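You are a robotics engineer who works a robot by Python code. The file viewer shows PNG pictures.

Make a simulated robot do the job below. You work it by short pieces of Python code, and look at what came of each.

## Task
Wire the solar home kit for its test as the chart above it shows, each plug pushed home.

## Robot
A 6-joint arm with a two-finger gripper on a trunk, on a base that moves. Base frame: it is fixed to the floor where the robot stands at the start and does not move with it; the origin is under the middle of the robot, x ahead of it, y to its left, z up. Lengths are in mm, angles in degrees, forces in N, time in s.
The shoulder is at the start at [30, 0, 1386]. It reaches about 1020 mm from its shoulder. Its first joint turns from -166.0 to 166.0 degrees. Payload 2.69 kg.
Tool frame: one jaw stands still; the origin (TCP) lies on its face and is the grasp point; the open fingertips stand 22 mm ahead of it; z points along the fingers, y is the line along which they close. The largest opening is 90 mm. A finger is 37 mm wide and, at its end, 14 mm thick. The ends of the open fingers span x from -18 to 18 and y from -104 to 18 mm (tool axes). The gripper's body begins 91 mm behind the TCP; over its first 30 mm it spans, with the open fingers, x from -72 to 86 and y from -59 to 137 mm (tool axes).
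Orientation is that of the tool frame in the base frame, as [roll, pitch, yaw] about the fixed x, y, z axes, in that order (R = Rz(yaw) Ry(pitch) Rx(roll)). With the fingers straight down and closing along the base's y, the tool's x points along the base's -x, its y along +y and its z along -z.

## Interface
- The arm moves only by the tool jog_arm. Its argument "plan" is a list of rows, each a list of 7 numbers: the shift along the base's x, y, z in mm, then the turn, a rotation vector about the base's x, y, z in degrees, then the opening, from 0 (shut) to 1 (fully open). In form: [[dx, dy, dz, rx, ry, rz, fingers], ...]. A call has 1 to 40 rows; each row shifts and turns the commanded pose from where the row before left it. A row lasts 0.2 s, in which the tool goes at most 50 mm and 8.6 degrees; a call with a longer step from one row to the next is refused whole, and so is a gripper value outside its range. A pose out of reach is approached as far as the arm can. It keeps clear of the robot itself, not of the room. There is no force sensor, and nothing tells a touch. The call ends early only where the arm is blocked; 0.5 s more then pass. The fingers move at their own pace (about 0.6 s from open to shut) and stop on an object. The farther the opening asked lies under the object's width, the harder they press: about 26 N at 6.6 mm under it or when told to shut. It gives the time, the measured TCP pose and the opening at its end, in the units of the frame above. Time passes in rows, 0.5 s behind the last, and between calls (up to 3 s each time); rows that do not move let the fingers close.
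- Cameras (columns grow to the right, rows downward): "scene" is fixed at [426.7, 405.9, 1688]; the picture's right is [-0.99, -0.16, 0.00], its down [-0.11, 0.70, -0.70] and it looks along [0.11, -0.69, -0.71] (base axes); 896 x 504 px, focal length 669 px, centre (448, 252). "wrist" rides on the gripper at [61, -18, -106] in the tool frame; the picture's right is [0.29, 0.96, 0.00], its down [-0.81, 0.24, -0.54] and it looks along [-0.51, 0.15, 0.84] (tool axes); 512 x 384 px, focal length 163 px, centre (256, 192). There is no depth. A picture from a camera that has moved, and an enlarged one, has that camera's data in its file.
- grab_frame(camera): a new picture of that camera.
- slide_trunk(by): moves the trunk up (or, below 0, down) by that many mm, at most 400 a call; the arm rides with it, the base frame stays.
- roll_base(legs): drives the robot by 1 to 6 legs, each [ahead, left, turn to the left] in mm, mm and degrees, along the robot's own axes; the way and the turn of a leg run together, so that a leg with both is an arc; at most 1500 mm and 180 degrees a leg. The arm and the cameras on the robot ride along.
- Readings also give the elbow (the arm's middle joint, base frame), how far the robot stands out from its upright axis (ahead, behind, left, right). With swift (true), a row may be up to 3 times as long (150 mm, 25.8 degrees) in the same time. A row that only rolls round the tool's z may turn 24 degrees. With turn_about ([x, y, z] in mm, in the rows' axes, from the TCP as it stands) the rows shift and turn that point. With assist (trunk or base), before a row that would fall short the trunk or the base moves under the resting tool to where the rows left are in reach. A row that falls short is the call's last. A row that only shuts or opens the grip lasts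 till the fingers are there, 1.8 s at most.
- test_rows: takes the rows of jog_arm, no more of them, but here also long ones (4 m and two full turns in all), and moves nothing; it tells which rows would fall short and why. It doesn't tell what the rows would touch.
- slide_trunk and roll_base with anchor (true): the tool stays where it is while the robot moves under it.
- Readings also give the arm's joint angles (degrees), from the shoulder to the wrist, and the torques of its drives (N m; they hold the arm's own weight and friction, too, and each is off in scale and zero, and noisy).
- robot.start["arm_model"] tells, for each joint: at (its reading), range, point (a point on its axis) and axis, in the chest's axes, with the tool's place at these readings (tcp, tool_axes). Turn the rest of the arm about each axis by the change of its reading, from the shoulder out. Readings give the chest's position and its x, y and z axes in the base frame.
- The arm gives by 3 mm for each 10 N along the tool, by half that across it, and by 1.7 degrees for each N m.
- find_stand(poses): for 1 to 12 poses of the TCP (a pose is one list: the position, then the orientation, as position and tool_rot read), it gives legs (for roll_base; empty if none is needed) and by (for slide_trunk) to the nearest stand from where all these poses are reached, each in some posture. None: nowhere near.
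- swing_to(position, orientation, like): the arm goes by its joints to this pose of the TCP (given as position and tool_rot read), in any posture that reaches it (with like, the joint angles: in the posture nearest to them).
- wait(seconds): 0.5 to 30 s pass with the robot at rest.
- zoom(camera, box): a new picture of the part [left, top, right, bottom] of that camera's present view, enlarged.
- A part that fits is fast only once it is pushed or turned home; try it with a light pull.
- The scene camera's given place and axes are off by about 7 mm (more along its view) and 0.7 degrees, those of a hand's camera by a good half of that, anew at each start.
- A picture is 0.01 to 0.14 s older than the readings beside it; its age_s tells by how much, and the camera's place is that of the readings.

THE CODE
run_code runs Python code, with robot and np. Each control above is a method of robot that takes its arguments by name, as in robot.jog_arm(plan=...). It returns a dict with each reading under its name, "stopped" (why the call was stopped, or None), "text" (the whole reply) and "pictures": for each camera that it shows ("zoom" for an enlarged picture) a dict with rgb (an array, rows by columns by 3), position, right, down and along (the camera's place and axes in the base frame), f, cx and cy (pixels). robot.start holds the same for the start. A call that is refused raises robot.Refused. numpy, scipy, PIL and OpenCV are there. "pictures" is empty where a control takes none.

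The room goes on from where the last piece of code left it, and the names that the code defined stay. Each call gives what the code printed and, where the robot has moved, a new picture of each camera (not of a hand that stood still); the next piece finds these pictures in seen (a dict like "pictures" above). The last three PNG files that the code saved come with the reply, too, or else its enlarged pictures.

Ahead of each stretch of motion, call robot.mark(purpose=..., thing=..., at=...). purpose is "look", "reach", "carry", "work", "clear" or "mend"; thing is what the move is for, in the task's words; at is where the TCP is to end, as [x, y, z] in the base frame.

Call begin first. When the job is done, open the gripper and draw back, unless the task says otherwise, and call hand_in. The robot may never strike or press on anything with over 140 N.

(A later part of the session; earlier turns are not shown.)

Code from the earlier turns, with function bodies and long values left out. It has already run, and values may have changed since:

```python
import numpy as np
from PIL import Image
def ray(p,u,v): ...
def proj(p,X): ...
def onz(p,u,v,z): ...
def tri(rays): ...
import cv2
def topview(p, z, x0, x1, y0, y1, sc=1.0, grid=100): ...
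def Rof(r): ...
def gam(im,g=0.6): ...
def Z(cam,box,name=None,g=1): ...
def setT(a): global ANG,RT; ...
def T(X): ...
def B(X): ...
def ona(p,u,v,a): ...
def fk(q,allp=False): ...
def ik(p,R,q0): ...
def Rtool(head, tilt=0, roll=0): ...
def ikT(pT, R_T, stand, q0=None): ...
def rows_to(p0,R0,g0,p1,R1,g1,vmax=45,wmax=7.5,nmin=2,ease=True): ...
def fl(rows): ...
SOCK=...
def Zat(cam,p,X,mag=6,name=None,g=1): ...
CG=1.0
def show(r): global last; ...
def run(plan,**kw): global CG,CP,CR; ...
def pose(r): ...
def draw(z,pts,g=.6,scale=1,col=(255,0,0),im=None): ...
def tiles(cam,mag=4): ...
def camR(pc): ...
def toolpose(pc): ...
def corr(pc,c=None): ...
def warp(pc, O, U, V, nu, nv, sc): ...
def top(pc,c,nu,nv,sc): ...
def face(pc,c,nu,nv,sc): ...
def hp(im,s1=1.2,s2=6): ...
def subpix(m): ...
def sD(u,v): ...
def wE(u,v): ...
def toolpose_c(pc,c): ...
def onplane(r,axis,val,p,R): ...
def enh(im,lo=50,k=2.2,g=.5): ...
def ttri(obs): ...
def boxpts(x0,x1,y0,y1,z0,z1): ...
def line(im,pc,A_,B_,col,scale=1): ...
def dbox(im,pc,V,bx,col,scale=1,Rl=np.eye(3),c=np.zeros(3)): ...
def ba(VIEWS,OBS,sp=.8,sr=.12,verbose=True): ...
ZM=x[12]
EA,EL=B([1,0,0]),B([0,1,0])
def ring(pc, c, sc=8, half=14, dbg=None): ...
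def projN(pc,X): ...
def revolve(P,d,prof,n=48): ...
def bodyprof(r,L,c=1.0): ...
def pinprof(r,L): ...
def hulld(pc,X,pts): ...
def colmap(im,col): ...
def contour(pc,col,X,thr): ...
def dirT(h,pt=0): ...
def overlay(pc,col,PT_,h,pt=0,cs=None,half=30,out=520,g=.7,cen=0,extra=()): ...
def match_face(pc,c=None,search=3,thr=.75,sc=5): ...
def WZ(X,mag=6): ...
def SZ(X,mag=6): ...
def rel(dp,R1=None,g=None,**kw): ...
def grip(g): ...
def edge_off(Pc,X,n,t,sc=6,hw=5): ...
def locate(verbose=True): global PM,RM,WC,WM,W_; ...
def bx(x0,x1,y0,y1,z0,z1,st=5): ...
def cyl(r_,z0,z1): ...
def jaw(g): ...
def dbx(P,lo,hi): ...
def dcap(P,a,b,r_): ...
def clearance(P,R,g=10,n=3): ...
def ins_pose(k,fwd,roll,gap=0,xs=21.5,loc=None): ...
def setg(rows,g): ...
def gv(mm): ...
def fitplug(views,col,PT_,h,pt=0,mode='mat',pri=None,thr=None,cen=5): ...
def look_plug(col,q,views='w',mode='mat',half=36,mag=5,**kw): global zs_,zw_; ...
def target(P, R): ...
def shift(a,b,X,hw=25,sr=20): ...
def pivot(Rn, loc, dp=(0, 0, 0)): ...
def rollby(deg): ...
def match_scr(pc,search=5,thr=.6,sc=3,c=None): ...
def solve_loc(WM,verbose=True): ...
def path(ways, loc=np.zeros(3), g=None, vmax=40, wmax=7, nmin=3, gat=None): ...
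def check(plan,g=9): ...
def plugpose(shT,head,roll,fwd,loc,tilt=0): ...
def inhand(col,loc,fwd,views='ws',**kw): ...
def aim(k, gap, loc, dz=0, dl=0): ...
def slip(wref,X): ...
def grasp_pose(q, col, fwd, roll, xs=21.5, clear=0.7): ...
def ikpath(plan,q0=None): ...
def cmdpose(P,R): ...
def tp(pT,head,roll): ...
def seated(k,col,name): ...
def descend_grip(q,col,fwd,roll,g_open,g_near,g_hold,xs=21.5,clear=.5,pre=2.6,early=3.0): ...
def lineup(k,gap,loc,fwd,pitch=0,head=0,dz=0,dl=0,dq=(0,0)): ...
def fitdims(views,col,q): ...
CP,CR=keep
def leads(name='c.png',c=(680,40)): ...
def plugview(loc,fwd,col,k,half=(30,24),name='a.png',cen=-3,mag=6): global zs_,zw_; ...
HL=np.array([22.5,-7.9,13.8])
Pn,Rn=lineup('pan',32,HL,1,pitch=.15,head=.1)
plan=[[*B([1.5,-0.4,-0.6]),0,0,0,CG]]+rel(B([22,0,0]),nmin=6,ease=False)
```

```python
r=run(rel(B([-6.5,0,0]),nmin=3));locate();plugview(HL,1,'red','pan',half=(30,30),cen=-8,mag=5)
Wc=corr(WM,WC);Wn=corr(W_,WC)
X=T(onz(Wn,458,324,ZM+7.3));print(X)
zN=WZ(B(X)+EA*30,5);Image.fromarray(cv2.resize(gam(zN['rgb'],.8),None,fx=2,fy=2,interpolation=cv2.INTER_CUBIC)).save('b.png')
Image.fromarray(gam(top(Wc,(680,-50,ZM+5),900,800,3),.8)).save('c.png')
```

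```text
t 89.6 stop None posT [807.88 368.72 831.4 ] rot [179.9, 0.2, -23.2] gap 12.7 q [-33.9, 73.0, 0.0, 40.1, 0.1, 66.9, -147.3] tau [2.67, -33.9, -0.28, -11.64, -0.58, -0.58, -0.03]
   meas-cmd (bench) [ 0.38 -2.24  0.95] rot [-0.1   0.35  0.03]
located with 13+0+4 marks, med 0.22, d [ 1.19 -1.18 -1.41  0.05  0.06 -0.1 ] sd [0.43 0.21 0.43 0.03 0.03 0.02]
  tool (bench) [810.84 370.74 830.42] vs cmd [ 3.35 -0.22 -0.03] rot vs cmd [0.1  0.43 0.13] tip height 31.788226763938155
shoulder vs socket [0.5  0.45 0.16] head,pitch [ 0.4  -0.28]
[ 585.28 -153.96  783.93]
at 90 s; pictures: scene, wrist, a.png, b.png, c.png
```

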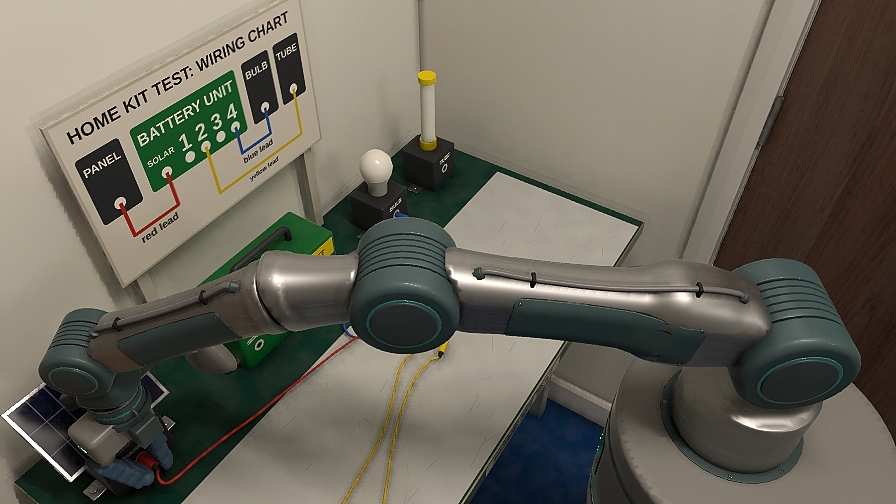

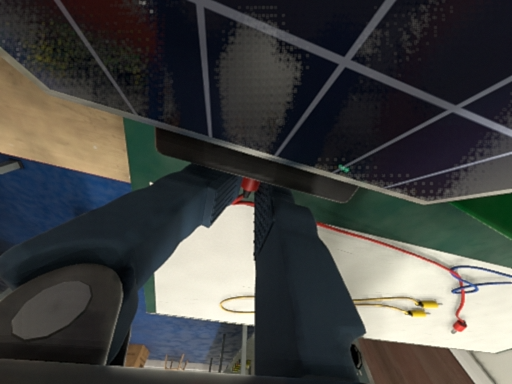

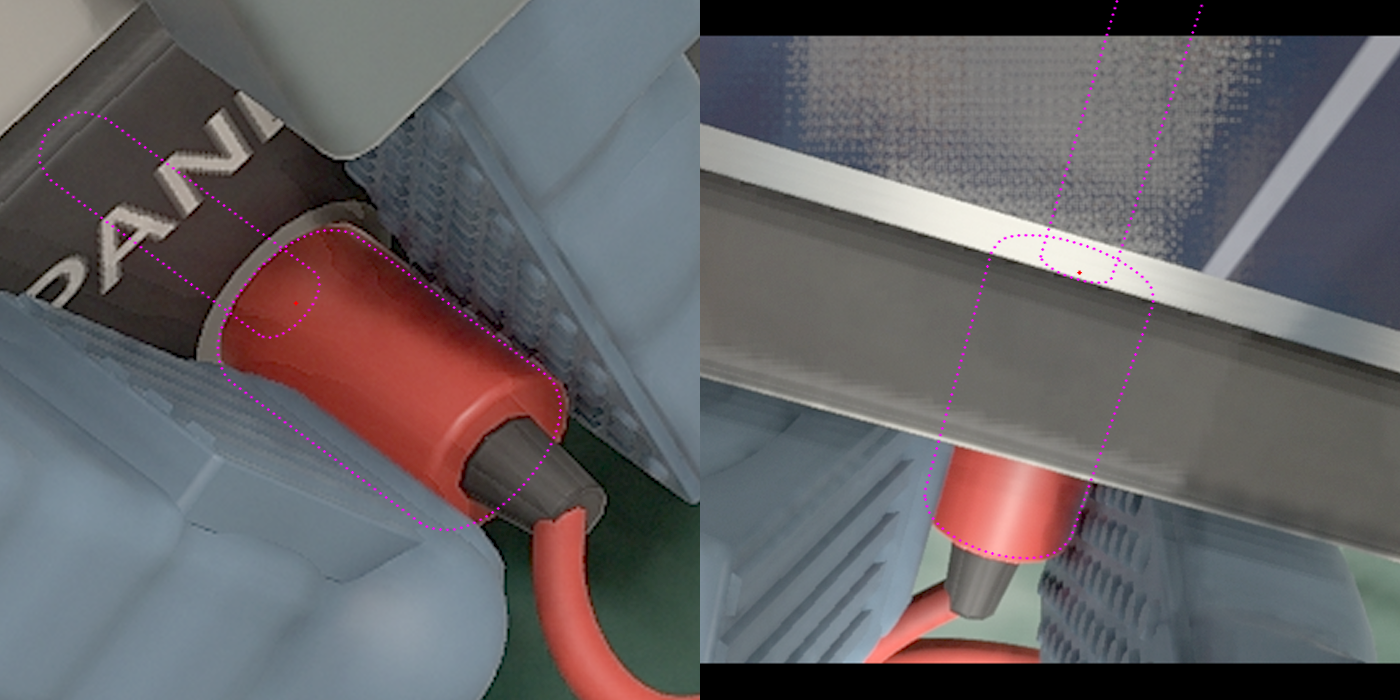

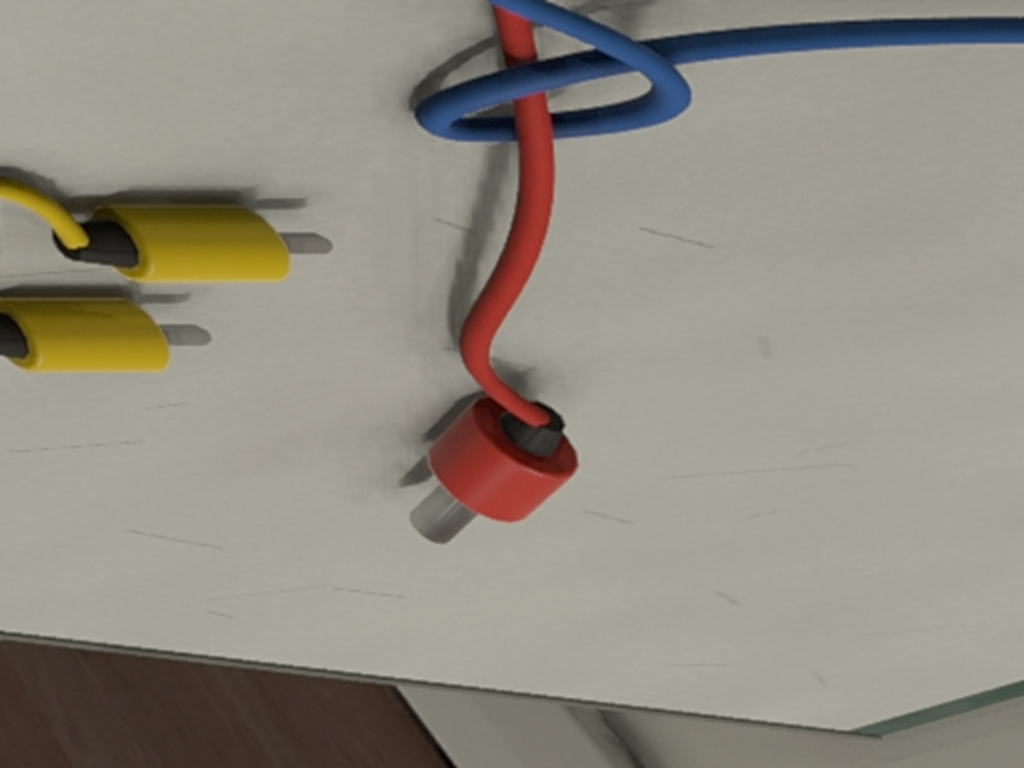

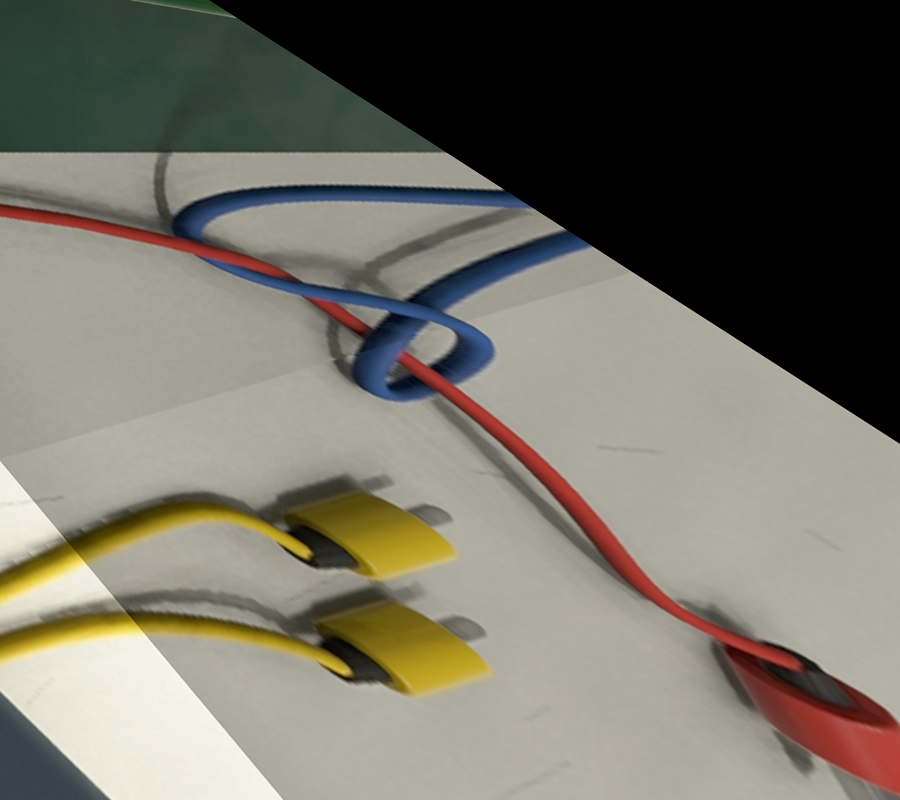

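```python
zN_=zN
best=None
for h in (-150,-170,-190):
    q_,c_=fitplug([zN_],'red',[*(T(onz(zN_,487/2,480/2,ZM+7.3))[:2]),ZM+7.3],h,cen=12,pri=np.array([30,30,5,30,5]));print(q_)
qN=q_
Image.fromarray(overlay(zN_,'red',qN[:3],qN[3],0,c_[0],half=60,out=600)).save('b.png')
r=run(rel(B([-2.0,0,0]),nmin=2));locate();plugview(HL,1,'red','pan',half=(30,30),cen=-8,mag=5)
```

```text
[ 567.69 -173.11  783.93 -149.37    0.01]
[ 567.69 -173.11  783.93 -149.37    0.01]
[ 567.69 -173.11  783.93 -149.39    0.01]
t 90.2 stop None posT [807.69 368.64 831.2 ] rot [179.9, -0.1, -23.3] gap 12.7 q [-34.0, 72.3, 0.0, 41.6, -0.1, 65.7, -147.0] tau [-0.42, -32.95, -0.85, -8.95, 0.28, 1.39, -0.04]
   meas-cmd (bench) [ 2.2  -2.32  0.75] rot [-0.1   0.05 -0.07]
located with 13+0+4 marks, med 0.15, d [ 2.07 -2.96 -0.93 -0.14  0.03 -0.06] sd [0.32 0.21 0.39 0.03 0.02 0.02]
  tool (bench) [810.62 370.38 830.08] vs cmd [ 5.13 -0.58 -0.37] rot vs cmd [0.11 0.16 0.08] tip height 31.44938075467826
shoulder vs socket [ 0.35  0.08 -0.07] head,pitch [ 0.35 -0.01]
at 90 s; pictures: scene, wrist, b.png, a.png
```

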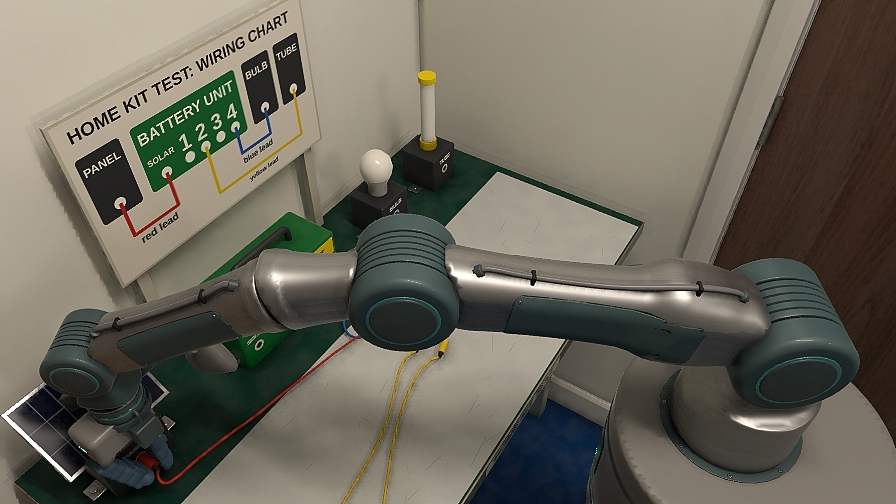

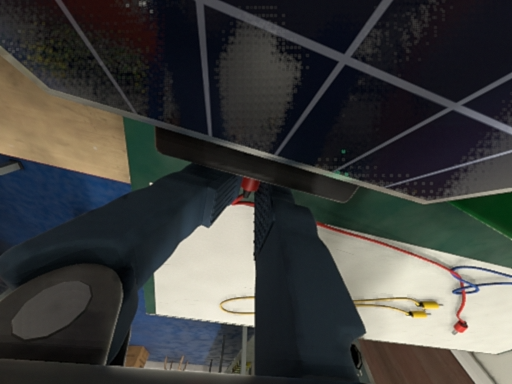

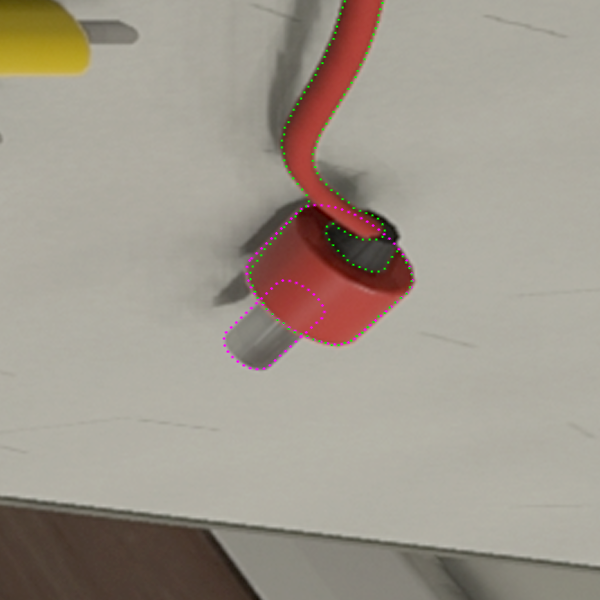

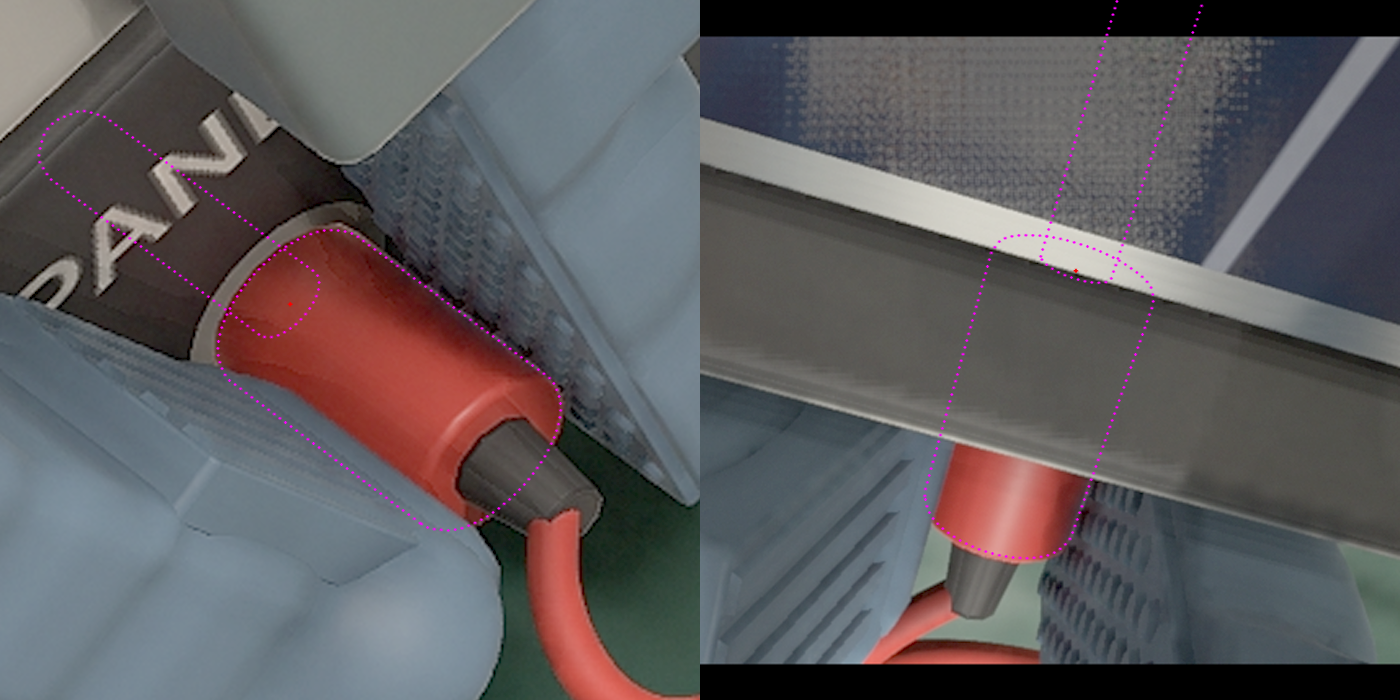

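```python
w1=(CP-CR[:,2]*26+CR[:,1]*1.5+B([-3,0,0]),CR)
robot.mark(purpose='clear',thing='red lead plug in the PANEL socket',at=[float(v) for v in w1[0]])
r=run(grip(gv(18.5))+path([w1],g=gv(18.5),vmax=25))
Pg,Rg,loc=grasp_pose(qN,'red',True,17.5,xs=22);OFF=np.array([0.9,-1.0,-0.2])
ways=[tp([750,320,875],-12,2),tp([640,20,885],-100,8),cmdpose(Pg-Rg[:,2]*42+B([4,12,0]),Rg),cmdpose(Pg-Rg[:,2]*23,Rg)]
plan=path(ways,vmax=38,wmax=7.5);check(plan,18);o=ikpath(plan)
robot.mark(purpose='reach',thing='second red lead plug',at=[float(v) for v in Pg])
r=run(plan);locate()
qq=look_plug('red',qN,views='w',half=40,mag=4)
seated('pan','red','b.png');leads()
```

```text
t 92.0 stop None posT [802.02 369.66 857.7 ] rot [179.8, -0.1, -23.3] gap 18.2 q [-34.1, 69.1, 0.0, 44.2, -0.1, 66.4, -146.9] tau [1.83, -33.08, -0.54, -11.15, -0.15, -0.07, -0.09]
   meas-cmd (bench) [-0.42  0.2   1.25] rot [-0.2   0.05 -0.07]
24 rows; clearance [17.9, 31.8, 50.9, 63.9, 75.7, 87.3, 80.3, 81.9, 90.4, 92.5, 96.4, 101.2, 107.2, 114.0, 119.7, 125.8, 131.5, 144.4, 165.6, 165.5, 173.7, 184.5, 186.7, 187.1] (17.9, 'jaw', 'panbox')
every row is in reach
min [ -34.   35.   47.   -1.   39. -146.    0.] max [ 21.  68. 114.  17.  65. -65.   0.] step [ 5.  6. 10.  2.  4.  6.  0.] end [ 21.  43. 114.  17.  39. -67.   0.]
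t 97.9 stop None posT [ 587.14 -164.63  824.4 ] rot [162.4, -0.3, -172.9] gap 18.2 q [20.7, 41.8, 0.0, 114.5, 16.8, 38.9, -66.6] tau [1.39, -23.22, -0.3, -5.44, -0.02, 0.24, -0.14]
   meas-cmd (bench) [ 0.01 -1.34  2.22] rot [-0.07  0.31 -0.01]
located with 12+6+6 marks, med 0.22, d [-1.61  1.    0.52 -0.04  0.01  0.02] sd [0.12 0.15 0.12 0.03 0.02 0.01]
  tool (bench) [ 589.08 -163.78  822.63] vs cmd [ 1.94 -0.49  0.44] rot vs cmd [-0.17  0.17  0.04] tip height 25.006896813886556
plug [ 570.19 -170.38  783.93 -149.54    0.  ] in tool [19.45 -7.85 38.18] [1. 0. 0.]
at 98 s; pictures: scene, wrist, a.png, b.png, c.png
```

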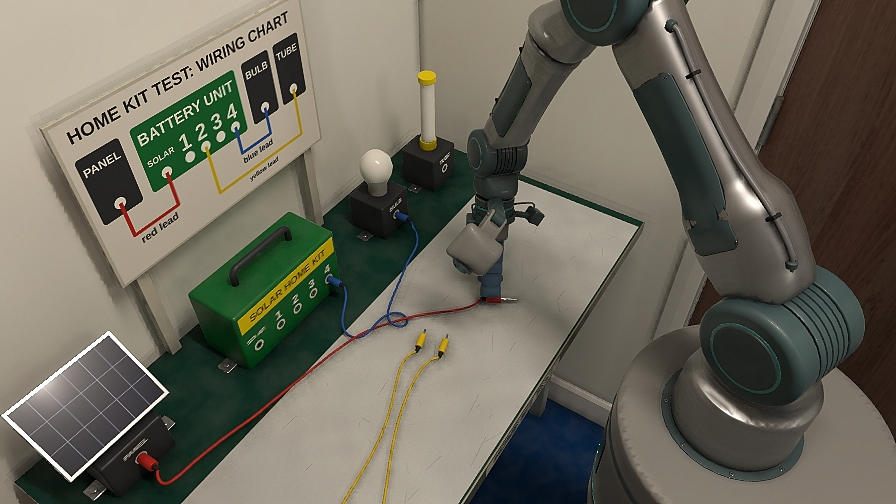

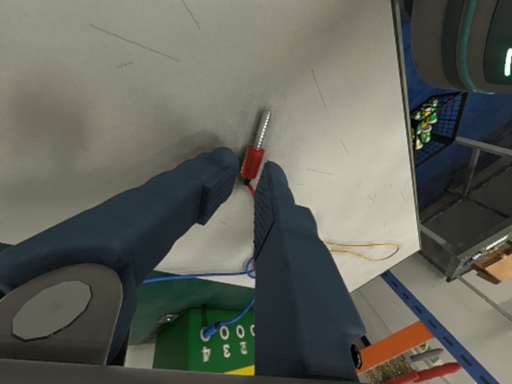

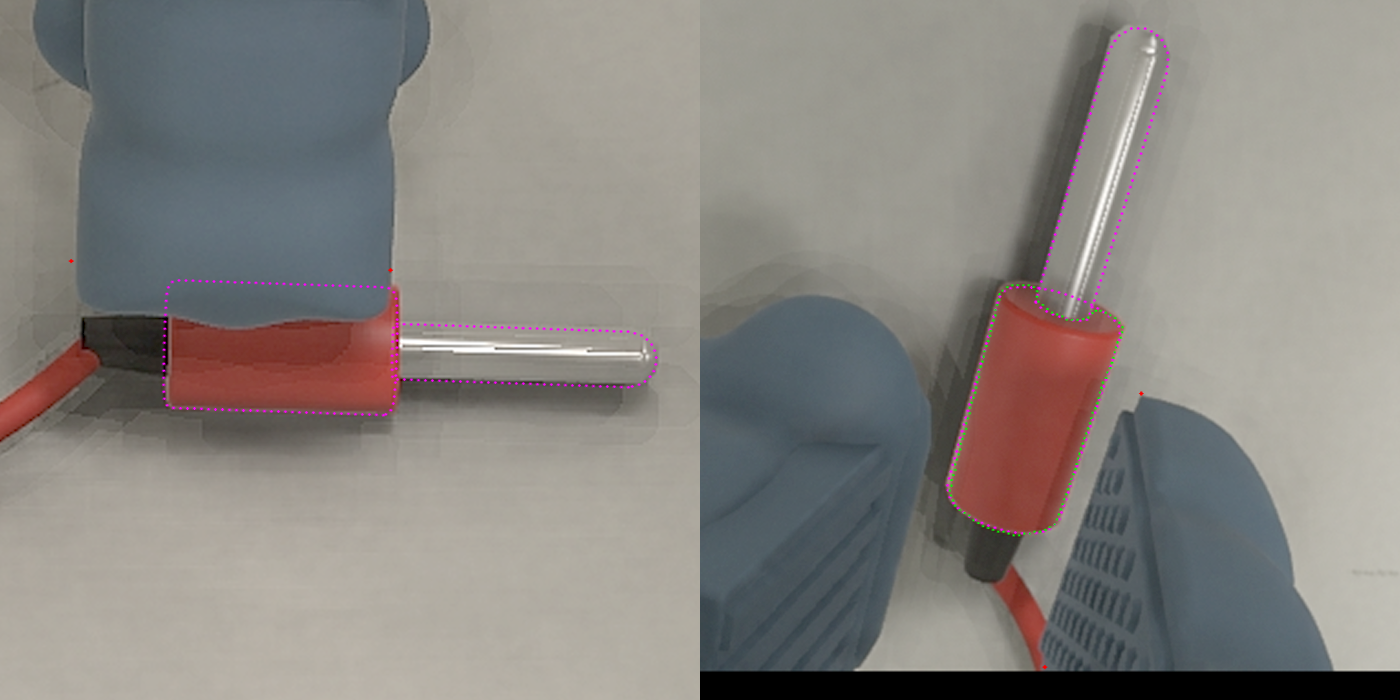

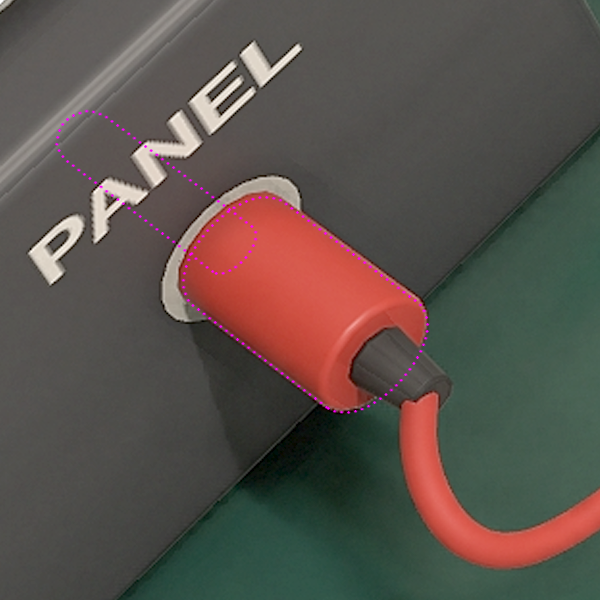

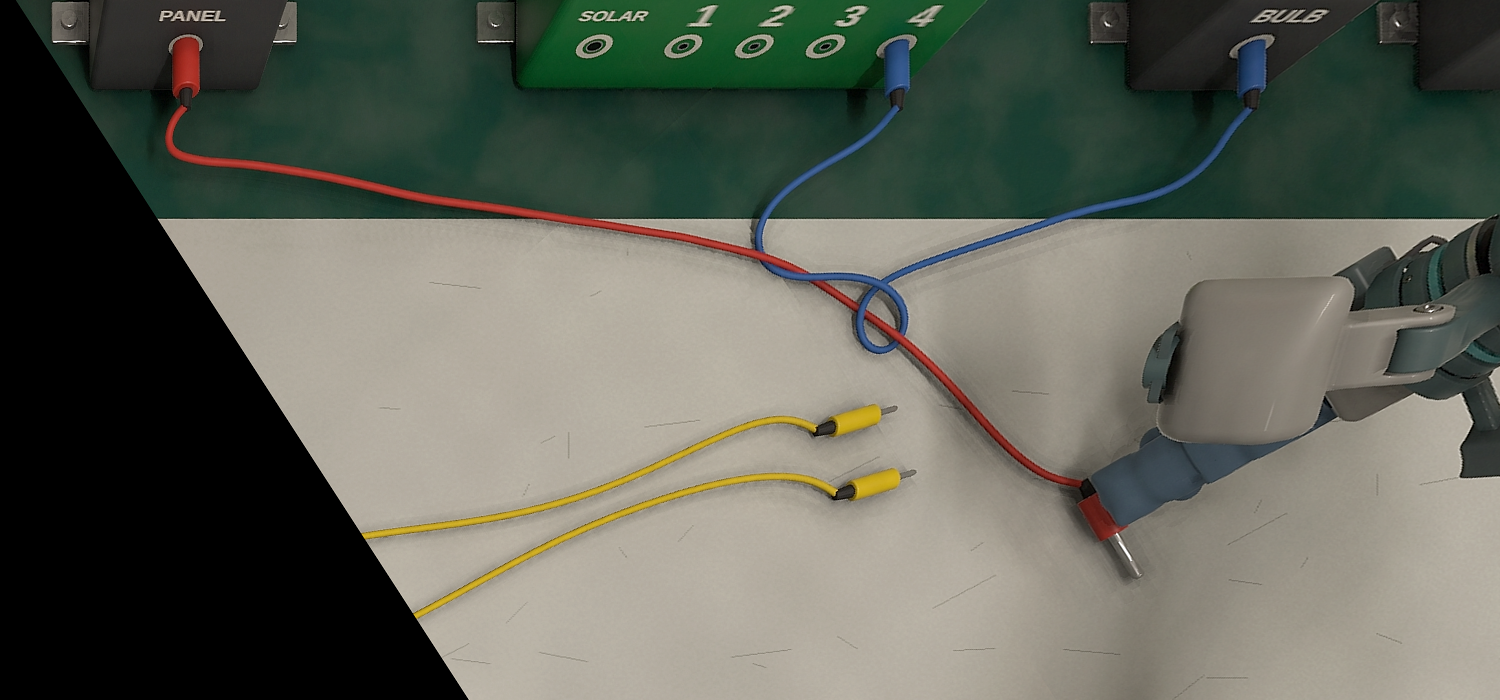

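```python
r=run(descend_grip(qq,'red',True,17.5,18.5,14.6,9.2,xs=22.5,clear=.7,early=2.4,pre=2.2))
if r['finger_gap']>11.5:
    robot.mark(purpose='carry',thing='second red lead plug to the SOLAR socket',at=[float(v) for v in ins_pose('sol',1,9)[0]])
    r=run(rel([0,0,22],nmin=4))
locate()
HL=np.array([22.5,-8.0,13.9]);plugview(HL,1,'red','sol',half=(42,40),cen=10,mag=4)
```

```text
t 100.6 stop None posT [ 585.5  -156.08  800.6 ] rot [162.3, 0.0, -173.0] gap 12.6 q [19.9, 44.4, 0.0, 114.7, 18.8, 36.2, -68.0] tau [1.19, -20.64, -0.49, -4.77, 0.06, -0.47, -0.13]
   meas-cmd (bench) [-0.05 -1.17  3.2 ] rot [0.   0.27 0.09]
t 101.9 stop None posT [ 585.86 -155.92  820.2 ] rot [162.4, 0.0, -172.9] gap 12.6 q [19.9, 41.8, 0.0, 115.5, 17.9, 37.9, -67.0] tau [1.88, -23.12, -0.48, -4.8, 0.04, 0.4, -0.13]
   meas-cmd (bench) [ 0.32 -1.01  0.8 ] rot [-0.09  0.22  0.19]
located with 11+8+6 marks, med 0.20, d [-1.36  2.1   0.89  0.08  0.    0.03] sd [0.13 0.16 0.12 0.03 0.02 0.02]
  tool (bench) [ 587.47 -154.54  819.46] vs cmd [1.92 0.37 0.06] rot vs cmd [-0.21  0.12  0.21] tip height 21.84308368727193
shoulder vs socket [-262.73 -316.91  -12.76] head,pitch [-149.37   -0.02]
at 102 s; pictures: scene, wrist, a.png
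```

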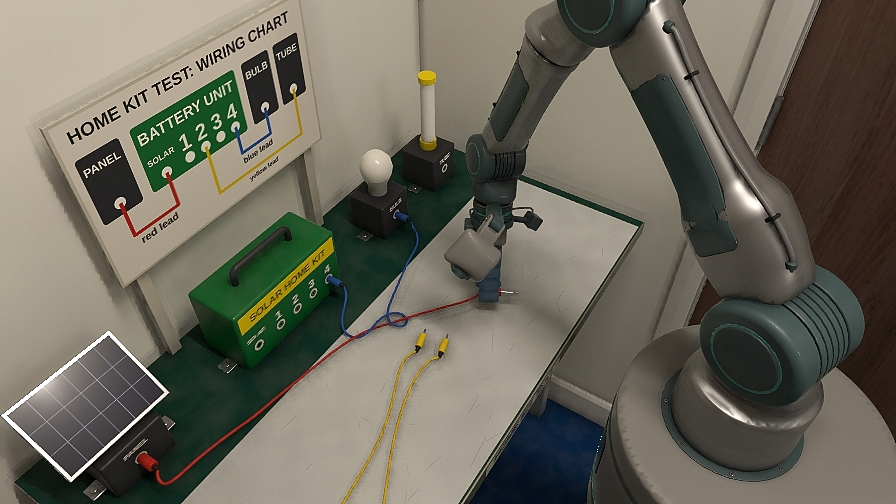

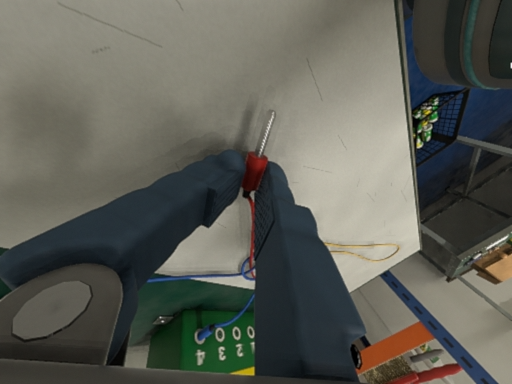

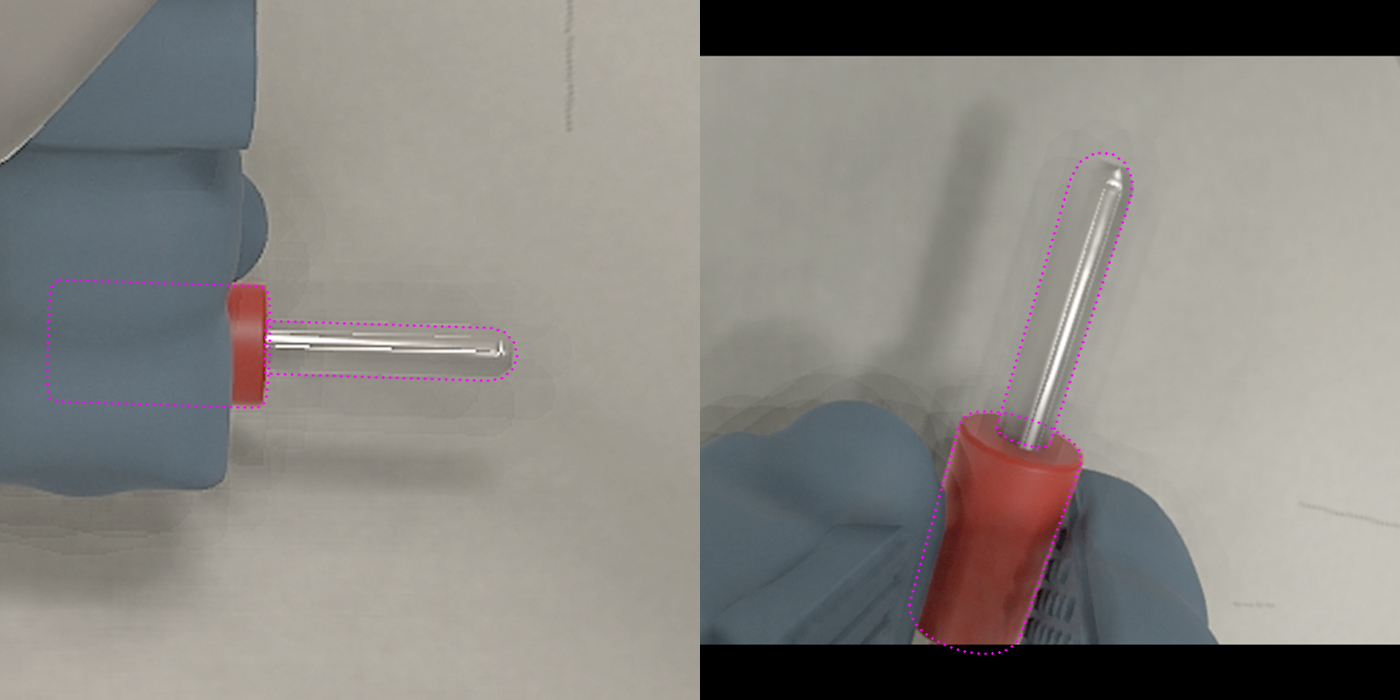

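```python
OFF=np.array([1.6,-0.2,-0.4])
pre=SOCK['sol']-[30+11,0,0]
ways=[plugpose([595,-160,ZM+62],-132,16,1,HL),plugpose([670,-75,ZM+88],-75,12,1,HL),plugpose([748,70,ZM+70],-18,9,1,HL),plugpose(pre-[14,3,-2],0,8,1,HL),plugpose(pre,0,8,1,HL)]
ways=[cmdpose(*w) for w in ways]
plan=path(ways,HL,vmax=22,wmax=7);check(plan,13);o=ikpath(plan)
print(clearance(*ins_pose('sol',1,8,loc=HL),13,5))
r=run(plan+grip(CG));locate();leads();plugview(HL,1,'red','sol',half=(45,40),cen=14,mag=4)
```

```text
26 rows; clearance [187.1, 179.7, 169.6, 160.8, 152.7, 149.1, 144.1, 128.7, 116.8, 109.6, 104.0, 97.7, 92.6, 88.0, 78.4, 69.3, 61.5, 54.8, 49.2, 44.5, 38.0, 29.2, 20.5, 17.2, 16.1, 15.7] (15.7, 'cam', 'battery')
every row is in reach
min [ -21.   39.   83.  -11.   39. -153.    0.] max [ 20.  54. 115.  17.  48. -68.   0.] step [2. 2. 3. 3. 2. 5. 0.] end [ -21.   54.   83.  -10.   47. -153.    0.]
[(4.4, 'fixed', 'battery'), (4.4, 'jaw', 'battery'), (9.1, 'housing', 'battery'), (15.3, 'cam', 'battery'), (21.8, 'cam', 'legs')]
t 108.4 stop None posT [766.65 140.78 832.2 ] rot [172.0, -0.1, -23.4] gap 12.6 q [-21.2, 53.0, 0.0, 83.6, -10.6, 46.5, -152.3] tau [0.96, -28.91, -0.36, -8.47, -0.2, -0.15, -0.07]
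   meas-cmd (bench) [-0.86 -1.36  0.37] rot [ 0.  -0.1  0.1]
located with 18+0+8 marks, med 0.18, d [ 1.19 -1.01 -0.94  0.01  0.05 -0.02] sd [0.15 0.13 0.16 0.03 0.02 0.01]
  tool (bench) [770.03 141.7  831.76] vs cmd [ 2.52 -0.44 -0.07] rot vs cmd [-0.   -0.03  0.19] tip height 33.34271242093348
shoulder vs socket [-40.1   -0.17   0.34] head,pitch [0.19 0.03]
at 108 s; pictures: scene, wrist, c.png, a.png
```

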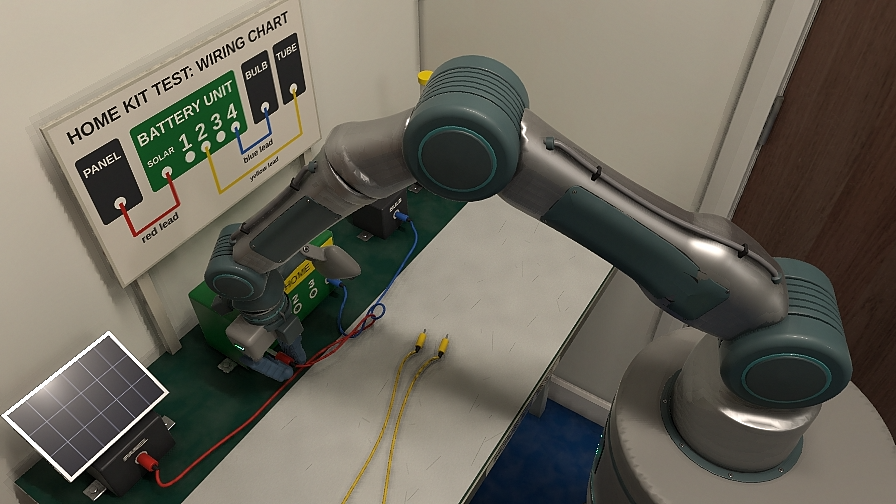

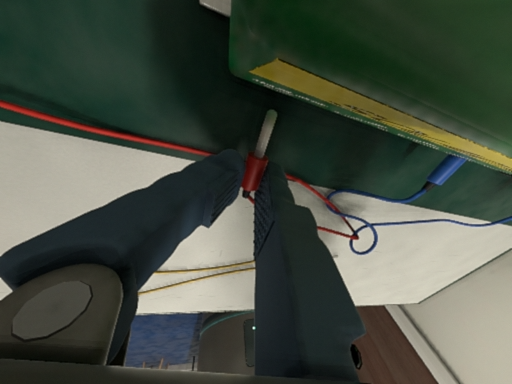

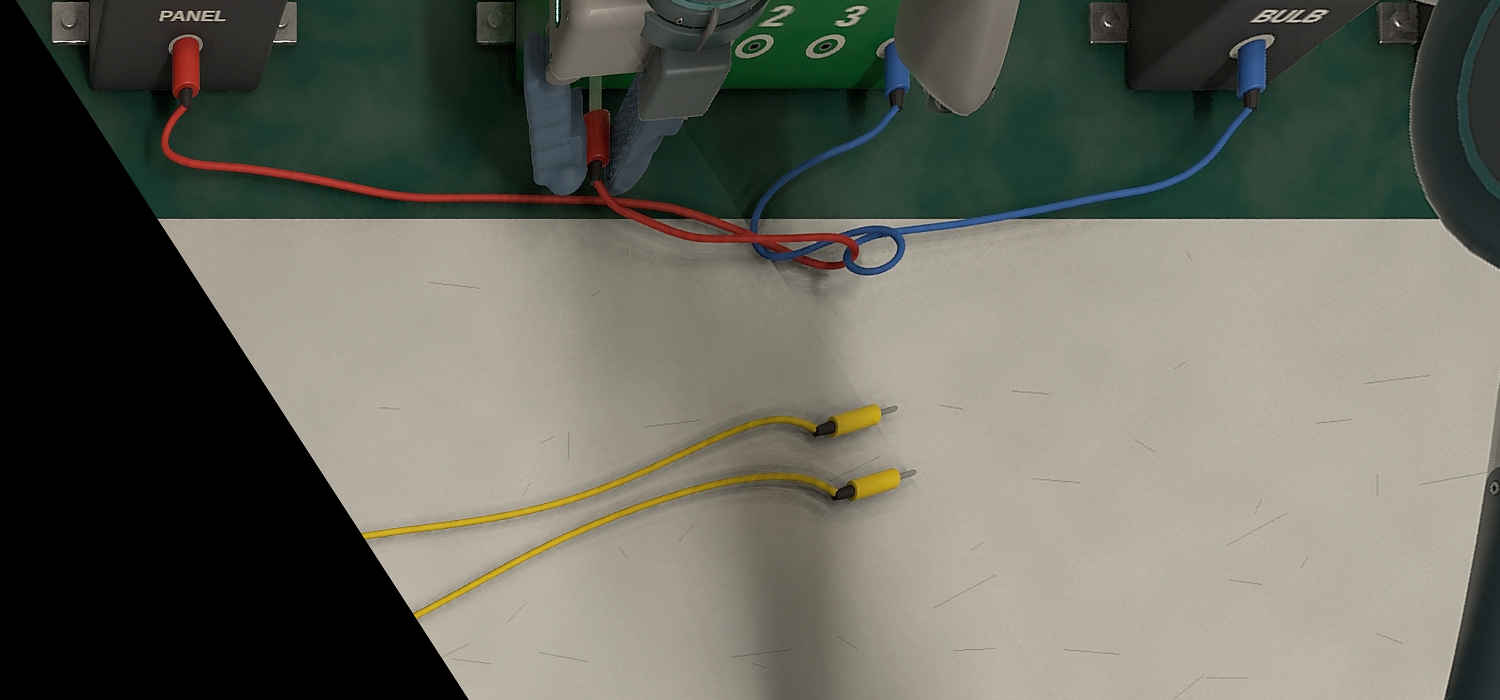

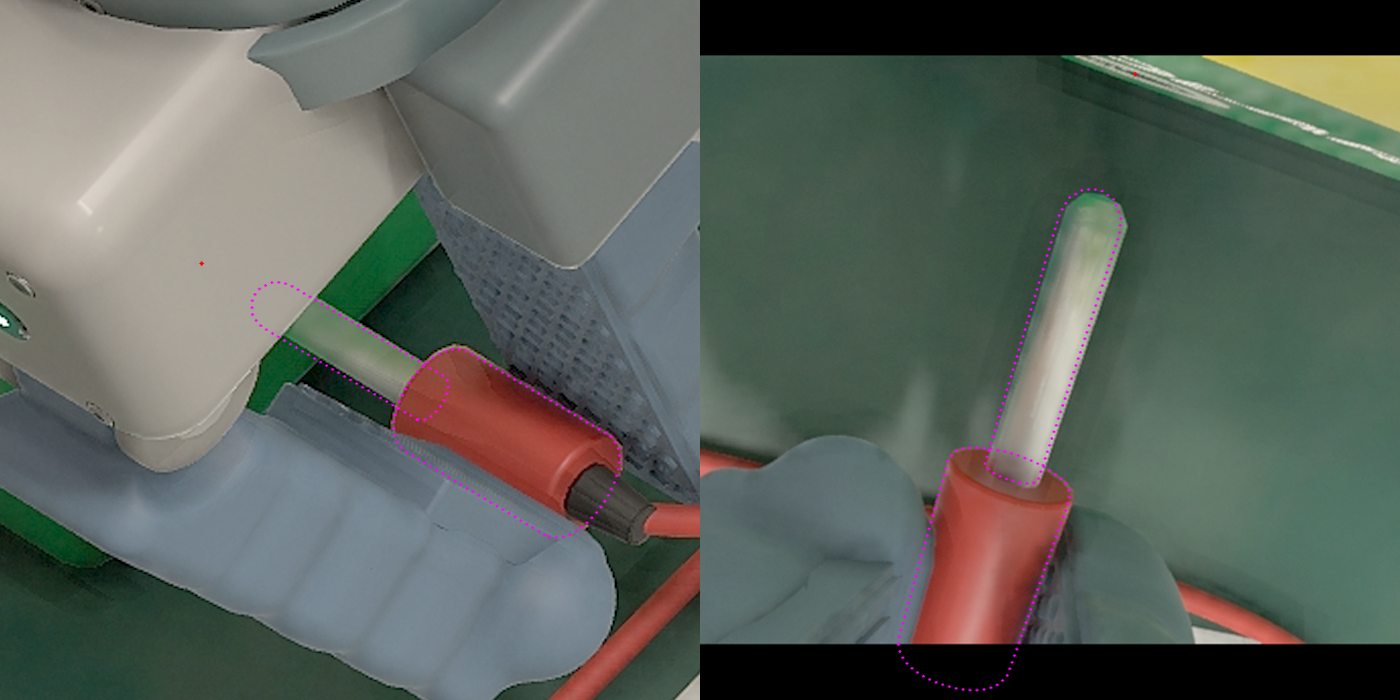

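```python
robot.mark(purpose='work',thing='second red lead plug into the SOLAR socket',at=[float(v) for v in PM+aim('sol',0,HL)])
plan=[[*B([3,0.35,-0.2]),0,0,0,CG]]+rel(B([11.5,0,0]),nmin=4,ease=False)
r=run(plan);locate();plugview(HL,1,'red','sol',half=(36,40),cen=12,mag=4)
```

```text
t 109.8 stop None posT [782.5  141.45 833.9 ] rot [172.0, 0.0, -23.3] gap 12.6 q [-20.7, 54.5, 0.0, 80.1, -10.2, 48.4, -153.3] tau [2.14, -29.58, -0.47, -9.42, -0.4, -0.12, -0.06]
   meas-cmd (bench) [ 0.48 -1.04  2.27] rot [0.  0.  0.2]
located with 19+0+8 marks, med 0.18, d [ 0.82 -1.48 -0.02  0.1  -0.03  0.05] sd [0.16 0.12 0.17 0.02 0.02 0.01]
  tool (bench) [784.14 141.75 831.6 ] vs cmd [ 2.12 -0.74 -0.03] rot vs cmd [ 0.01 -0.02  0.22] tip height 33.182787207667616
shoulder vs socket [-26.    -0.1    0.18] head,pitch [0.22 0.02]
at 110 s; pictures: scene, wrist, a.png
```

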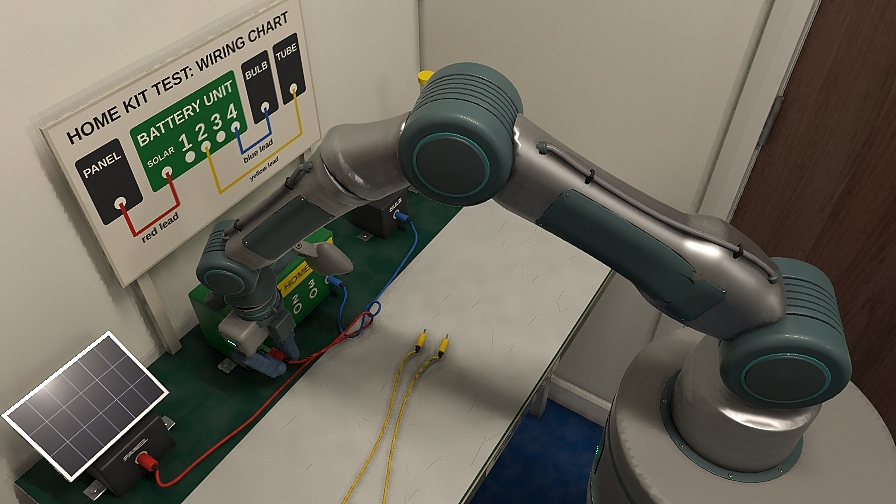

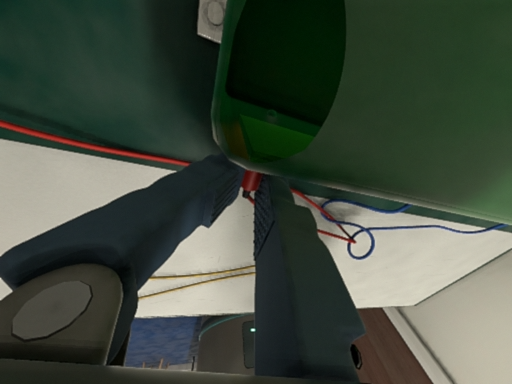

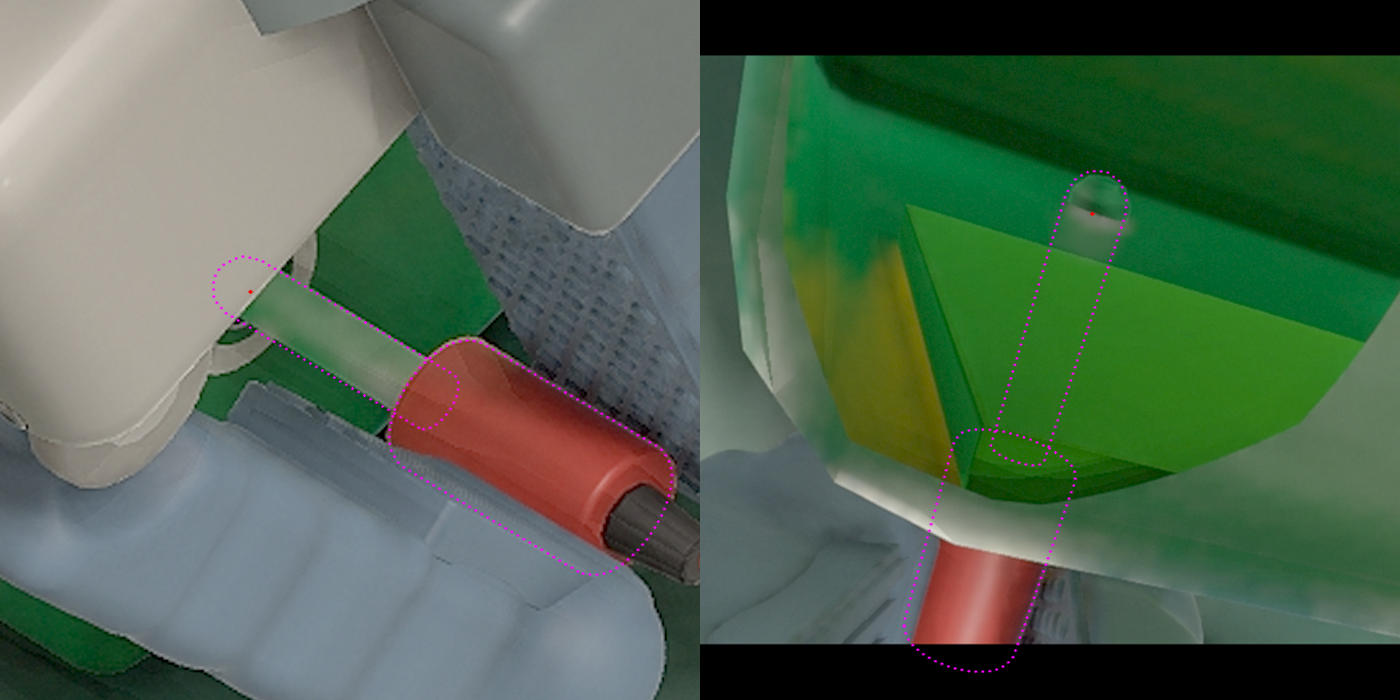

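```python
r=run(rel(B([30.6,0,0]),nmin=9));locate();plugview(HL,1,'red','sol',half=(30,30),cen=-8,mag=5)
```

```text
t 112.0 stop None posT [808.17 140.84 832.6 ] rot [171.9, 0.3, -23.5] gap 12.6 q [-19.9, 58.1, 0.0, 72.5, -9.6, 52.6, -154.9] tau [3.4, -31.16, -0.34, -13.66, -1.19, -2.74, -0.01]
   meas-cmd (bench) [-4.44 -1.65  0.97] rot [-0.1  0.3  0. ]
located with 7+0+2 marks, med 0.28, d [ 0.73 -1.32 -0.21 -0.11  0.01 -0.07] sd [0.48 0.43 0.68 0.09 0.03 0.05]
  tool (bench) [810.7  142.15 831.5 ] vs cmd [-1.91 -0.34 -0.13] rot vs cmd [-0.08  0.38  0.21] tip height 33.08773759184669
shoulder vs socket [ 0.47  0.27 -0.08] head,pitch [ 0.21 -0.38]
at 112 s; pictures: scene, wrist, a.png
```

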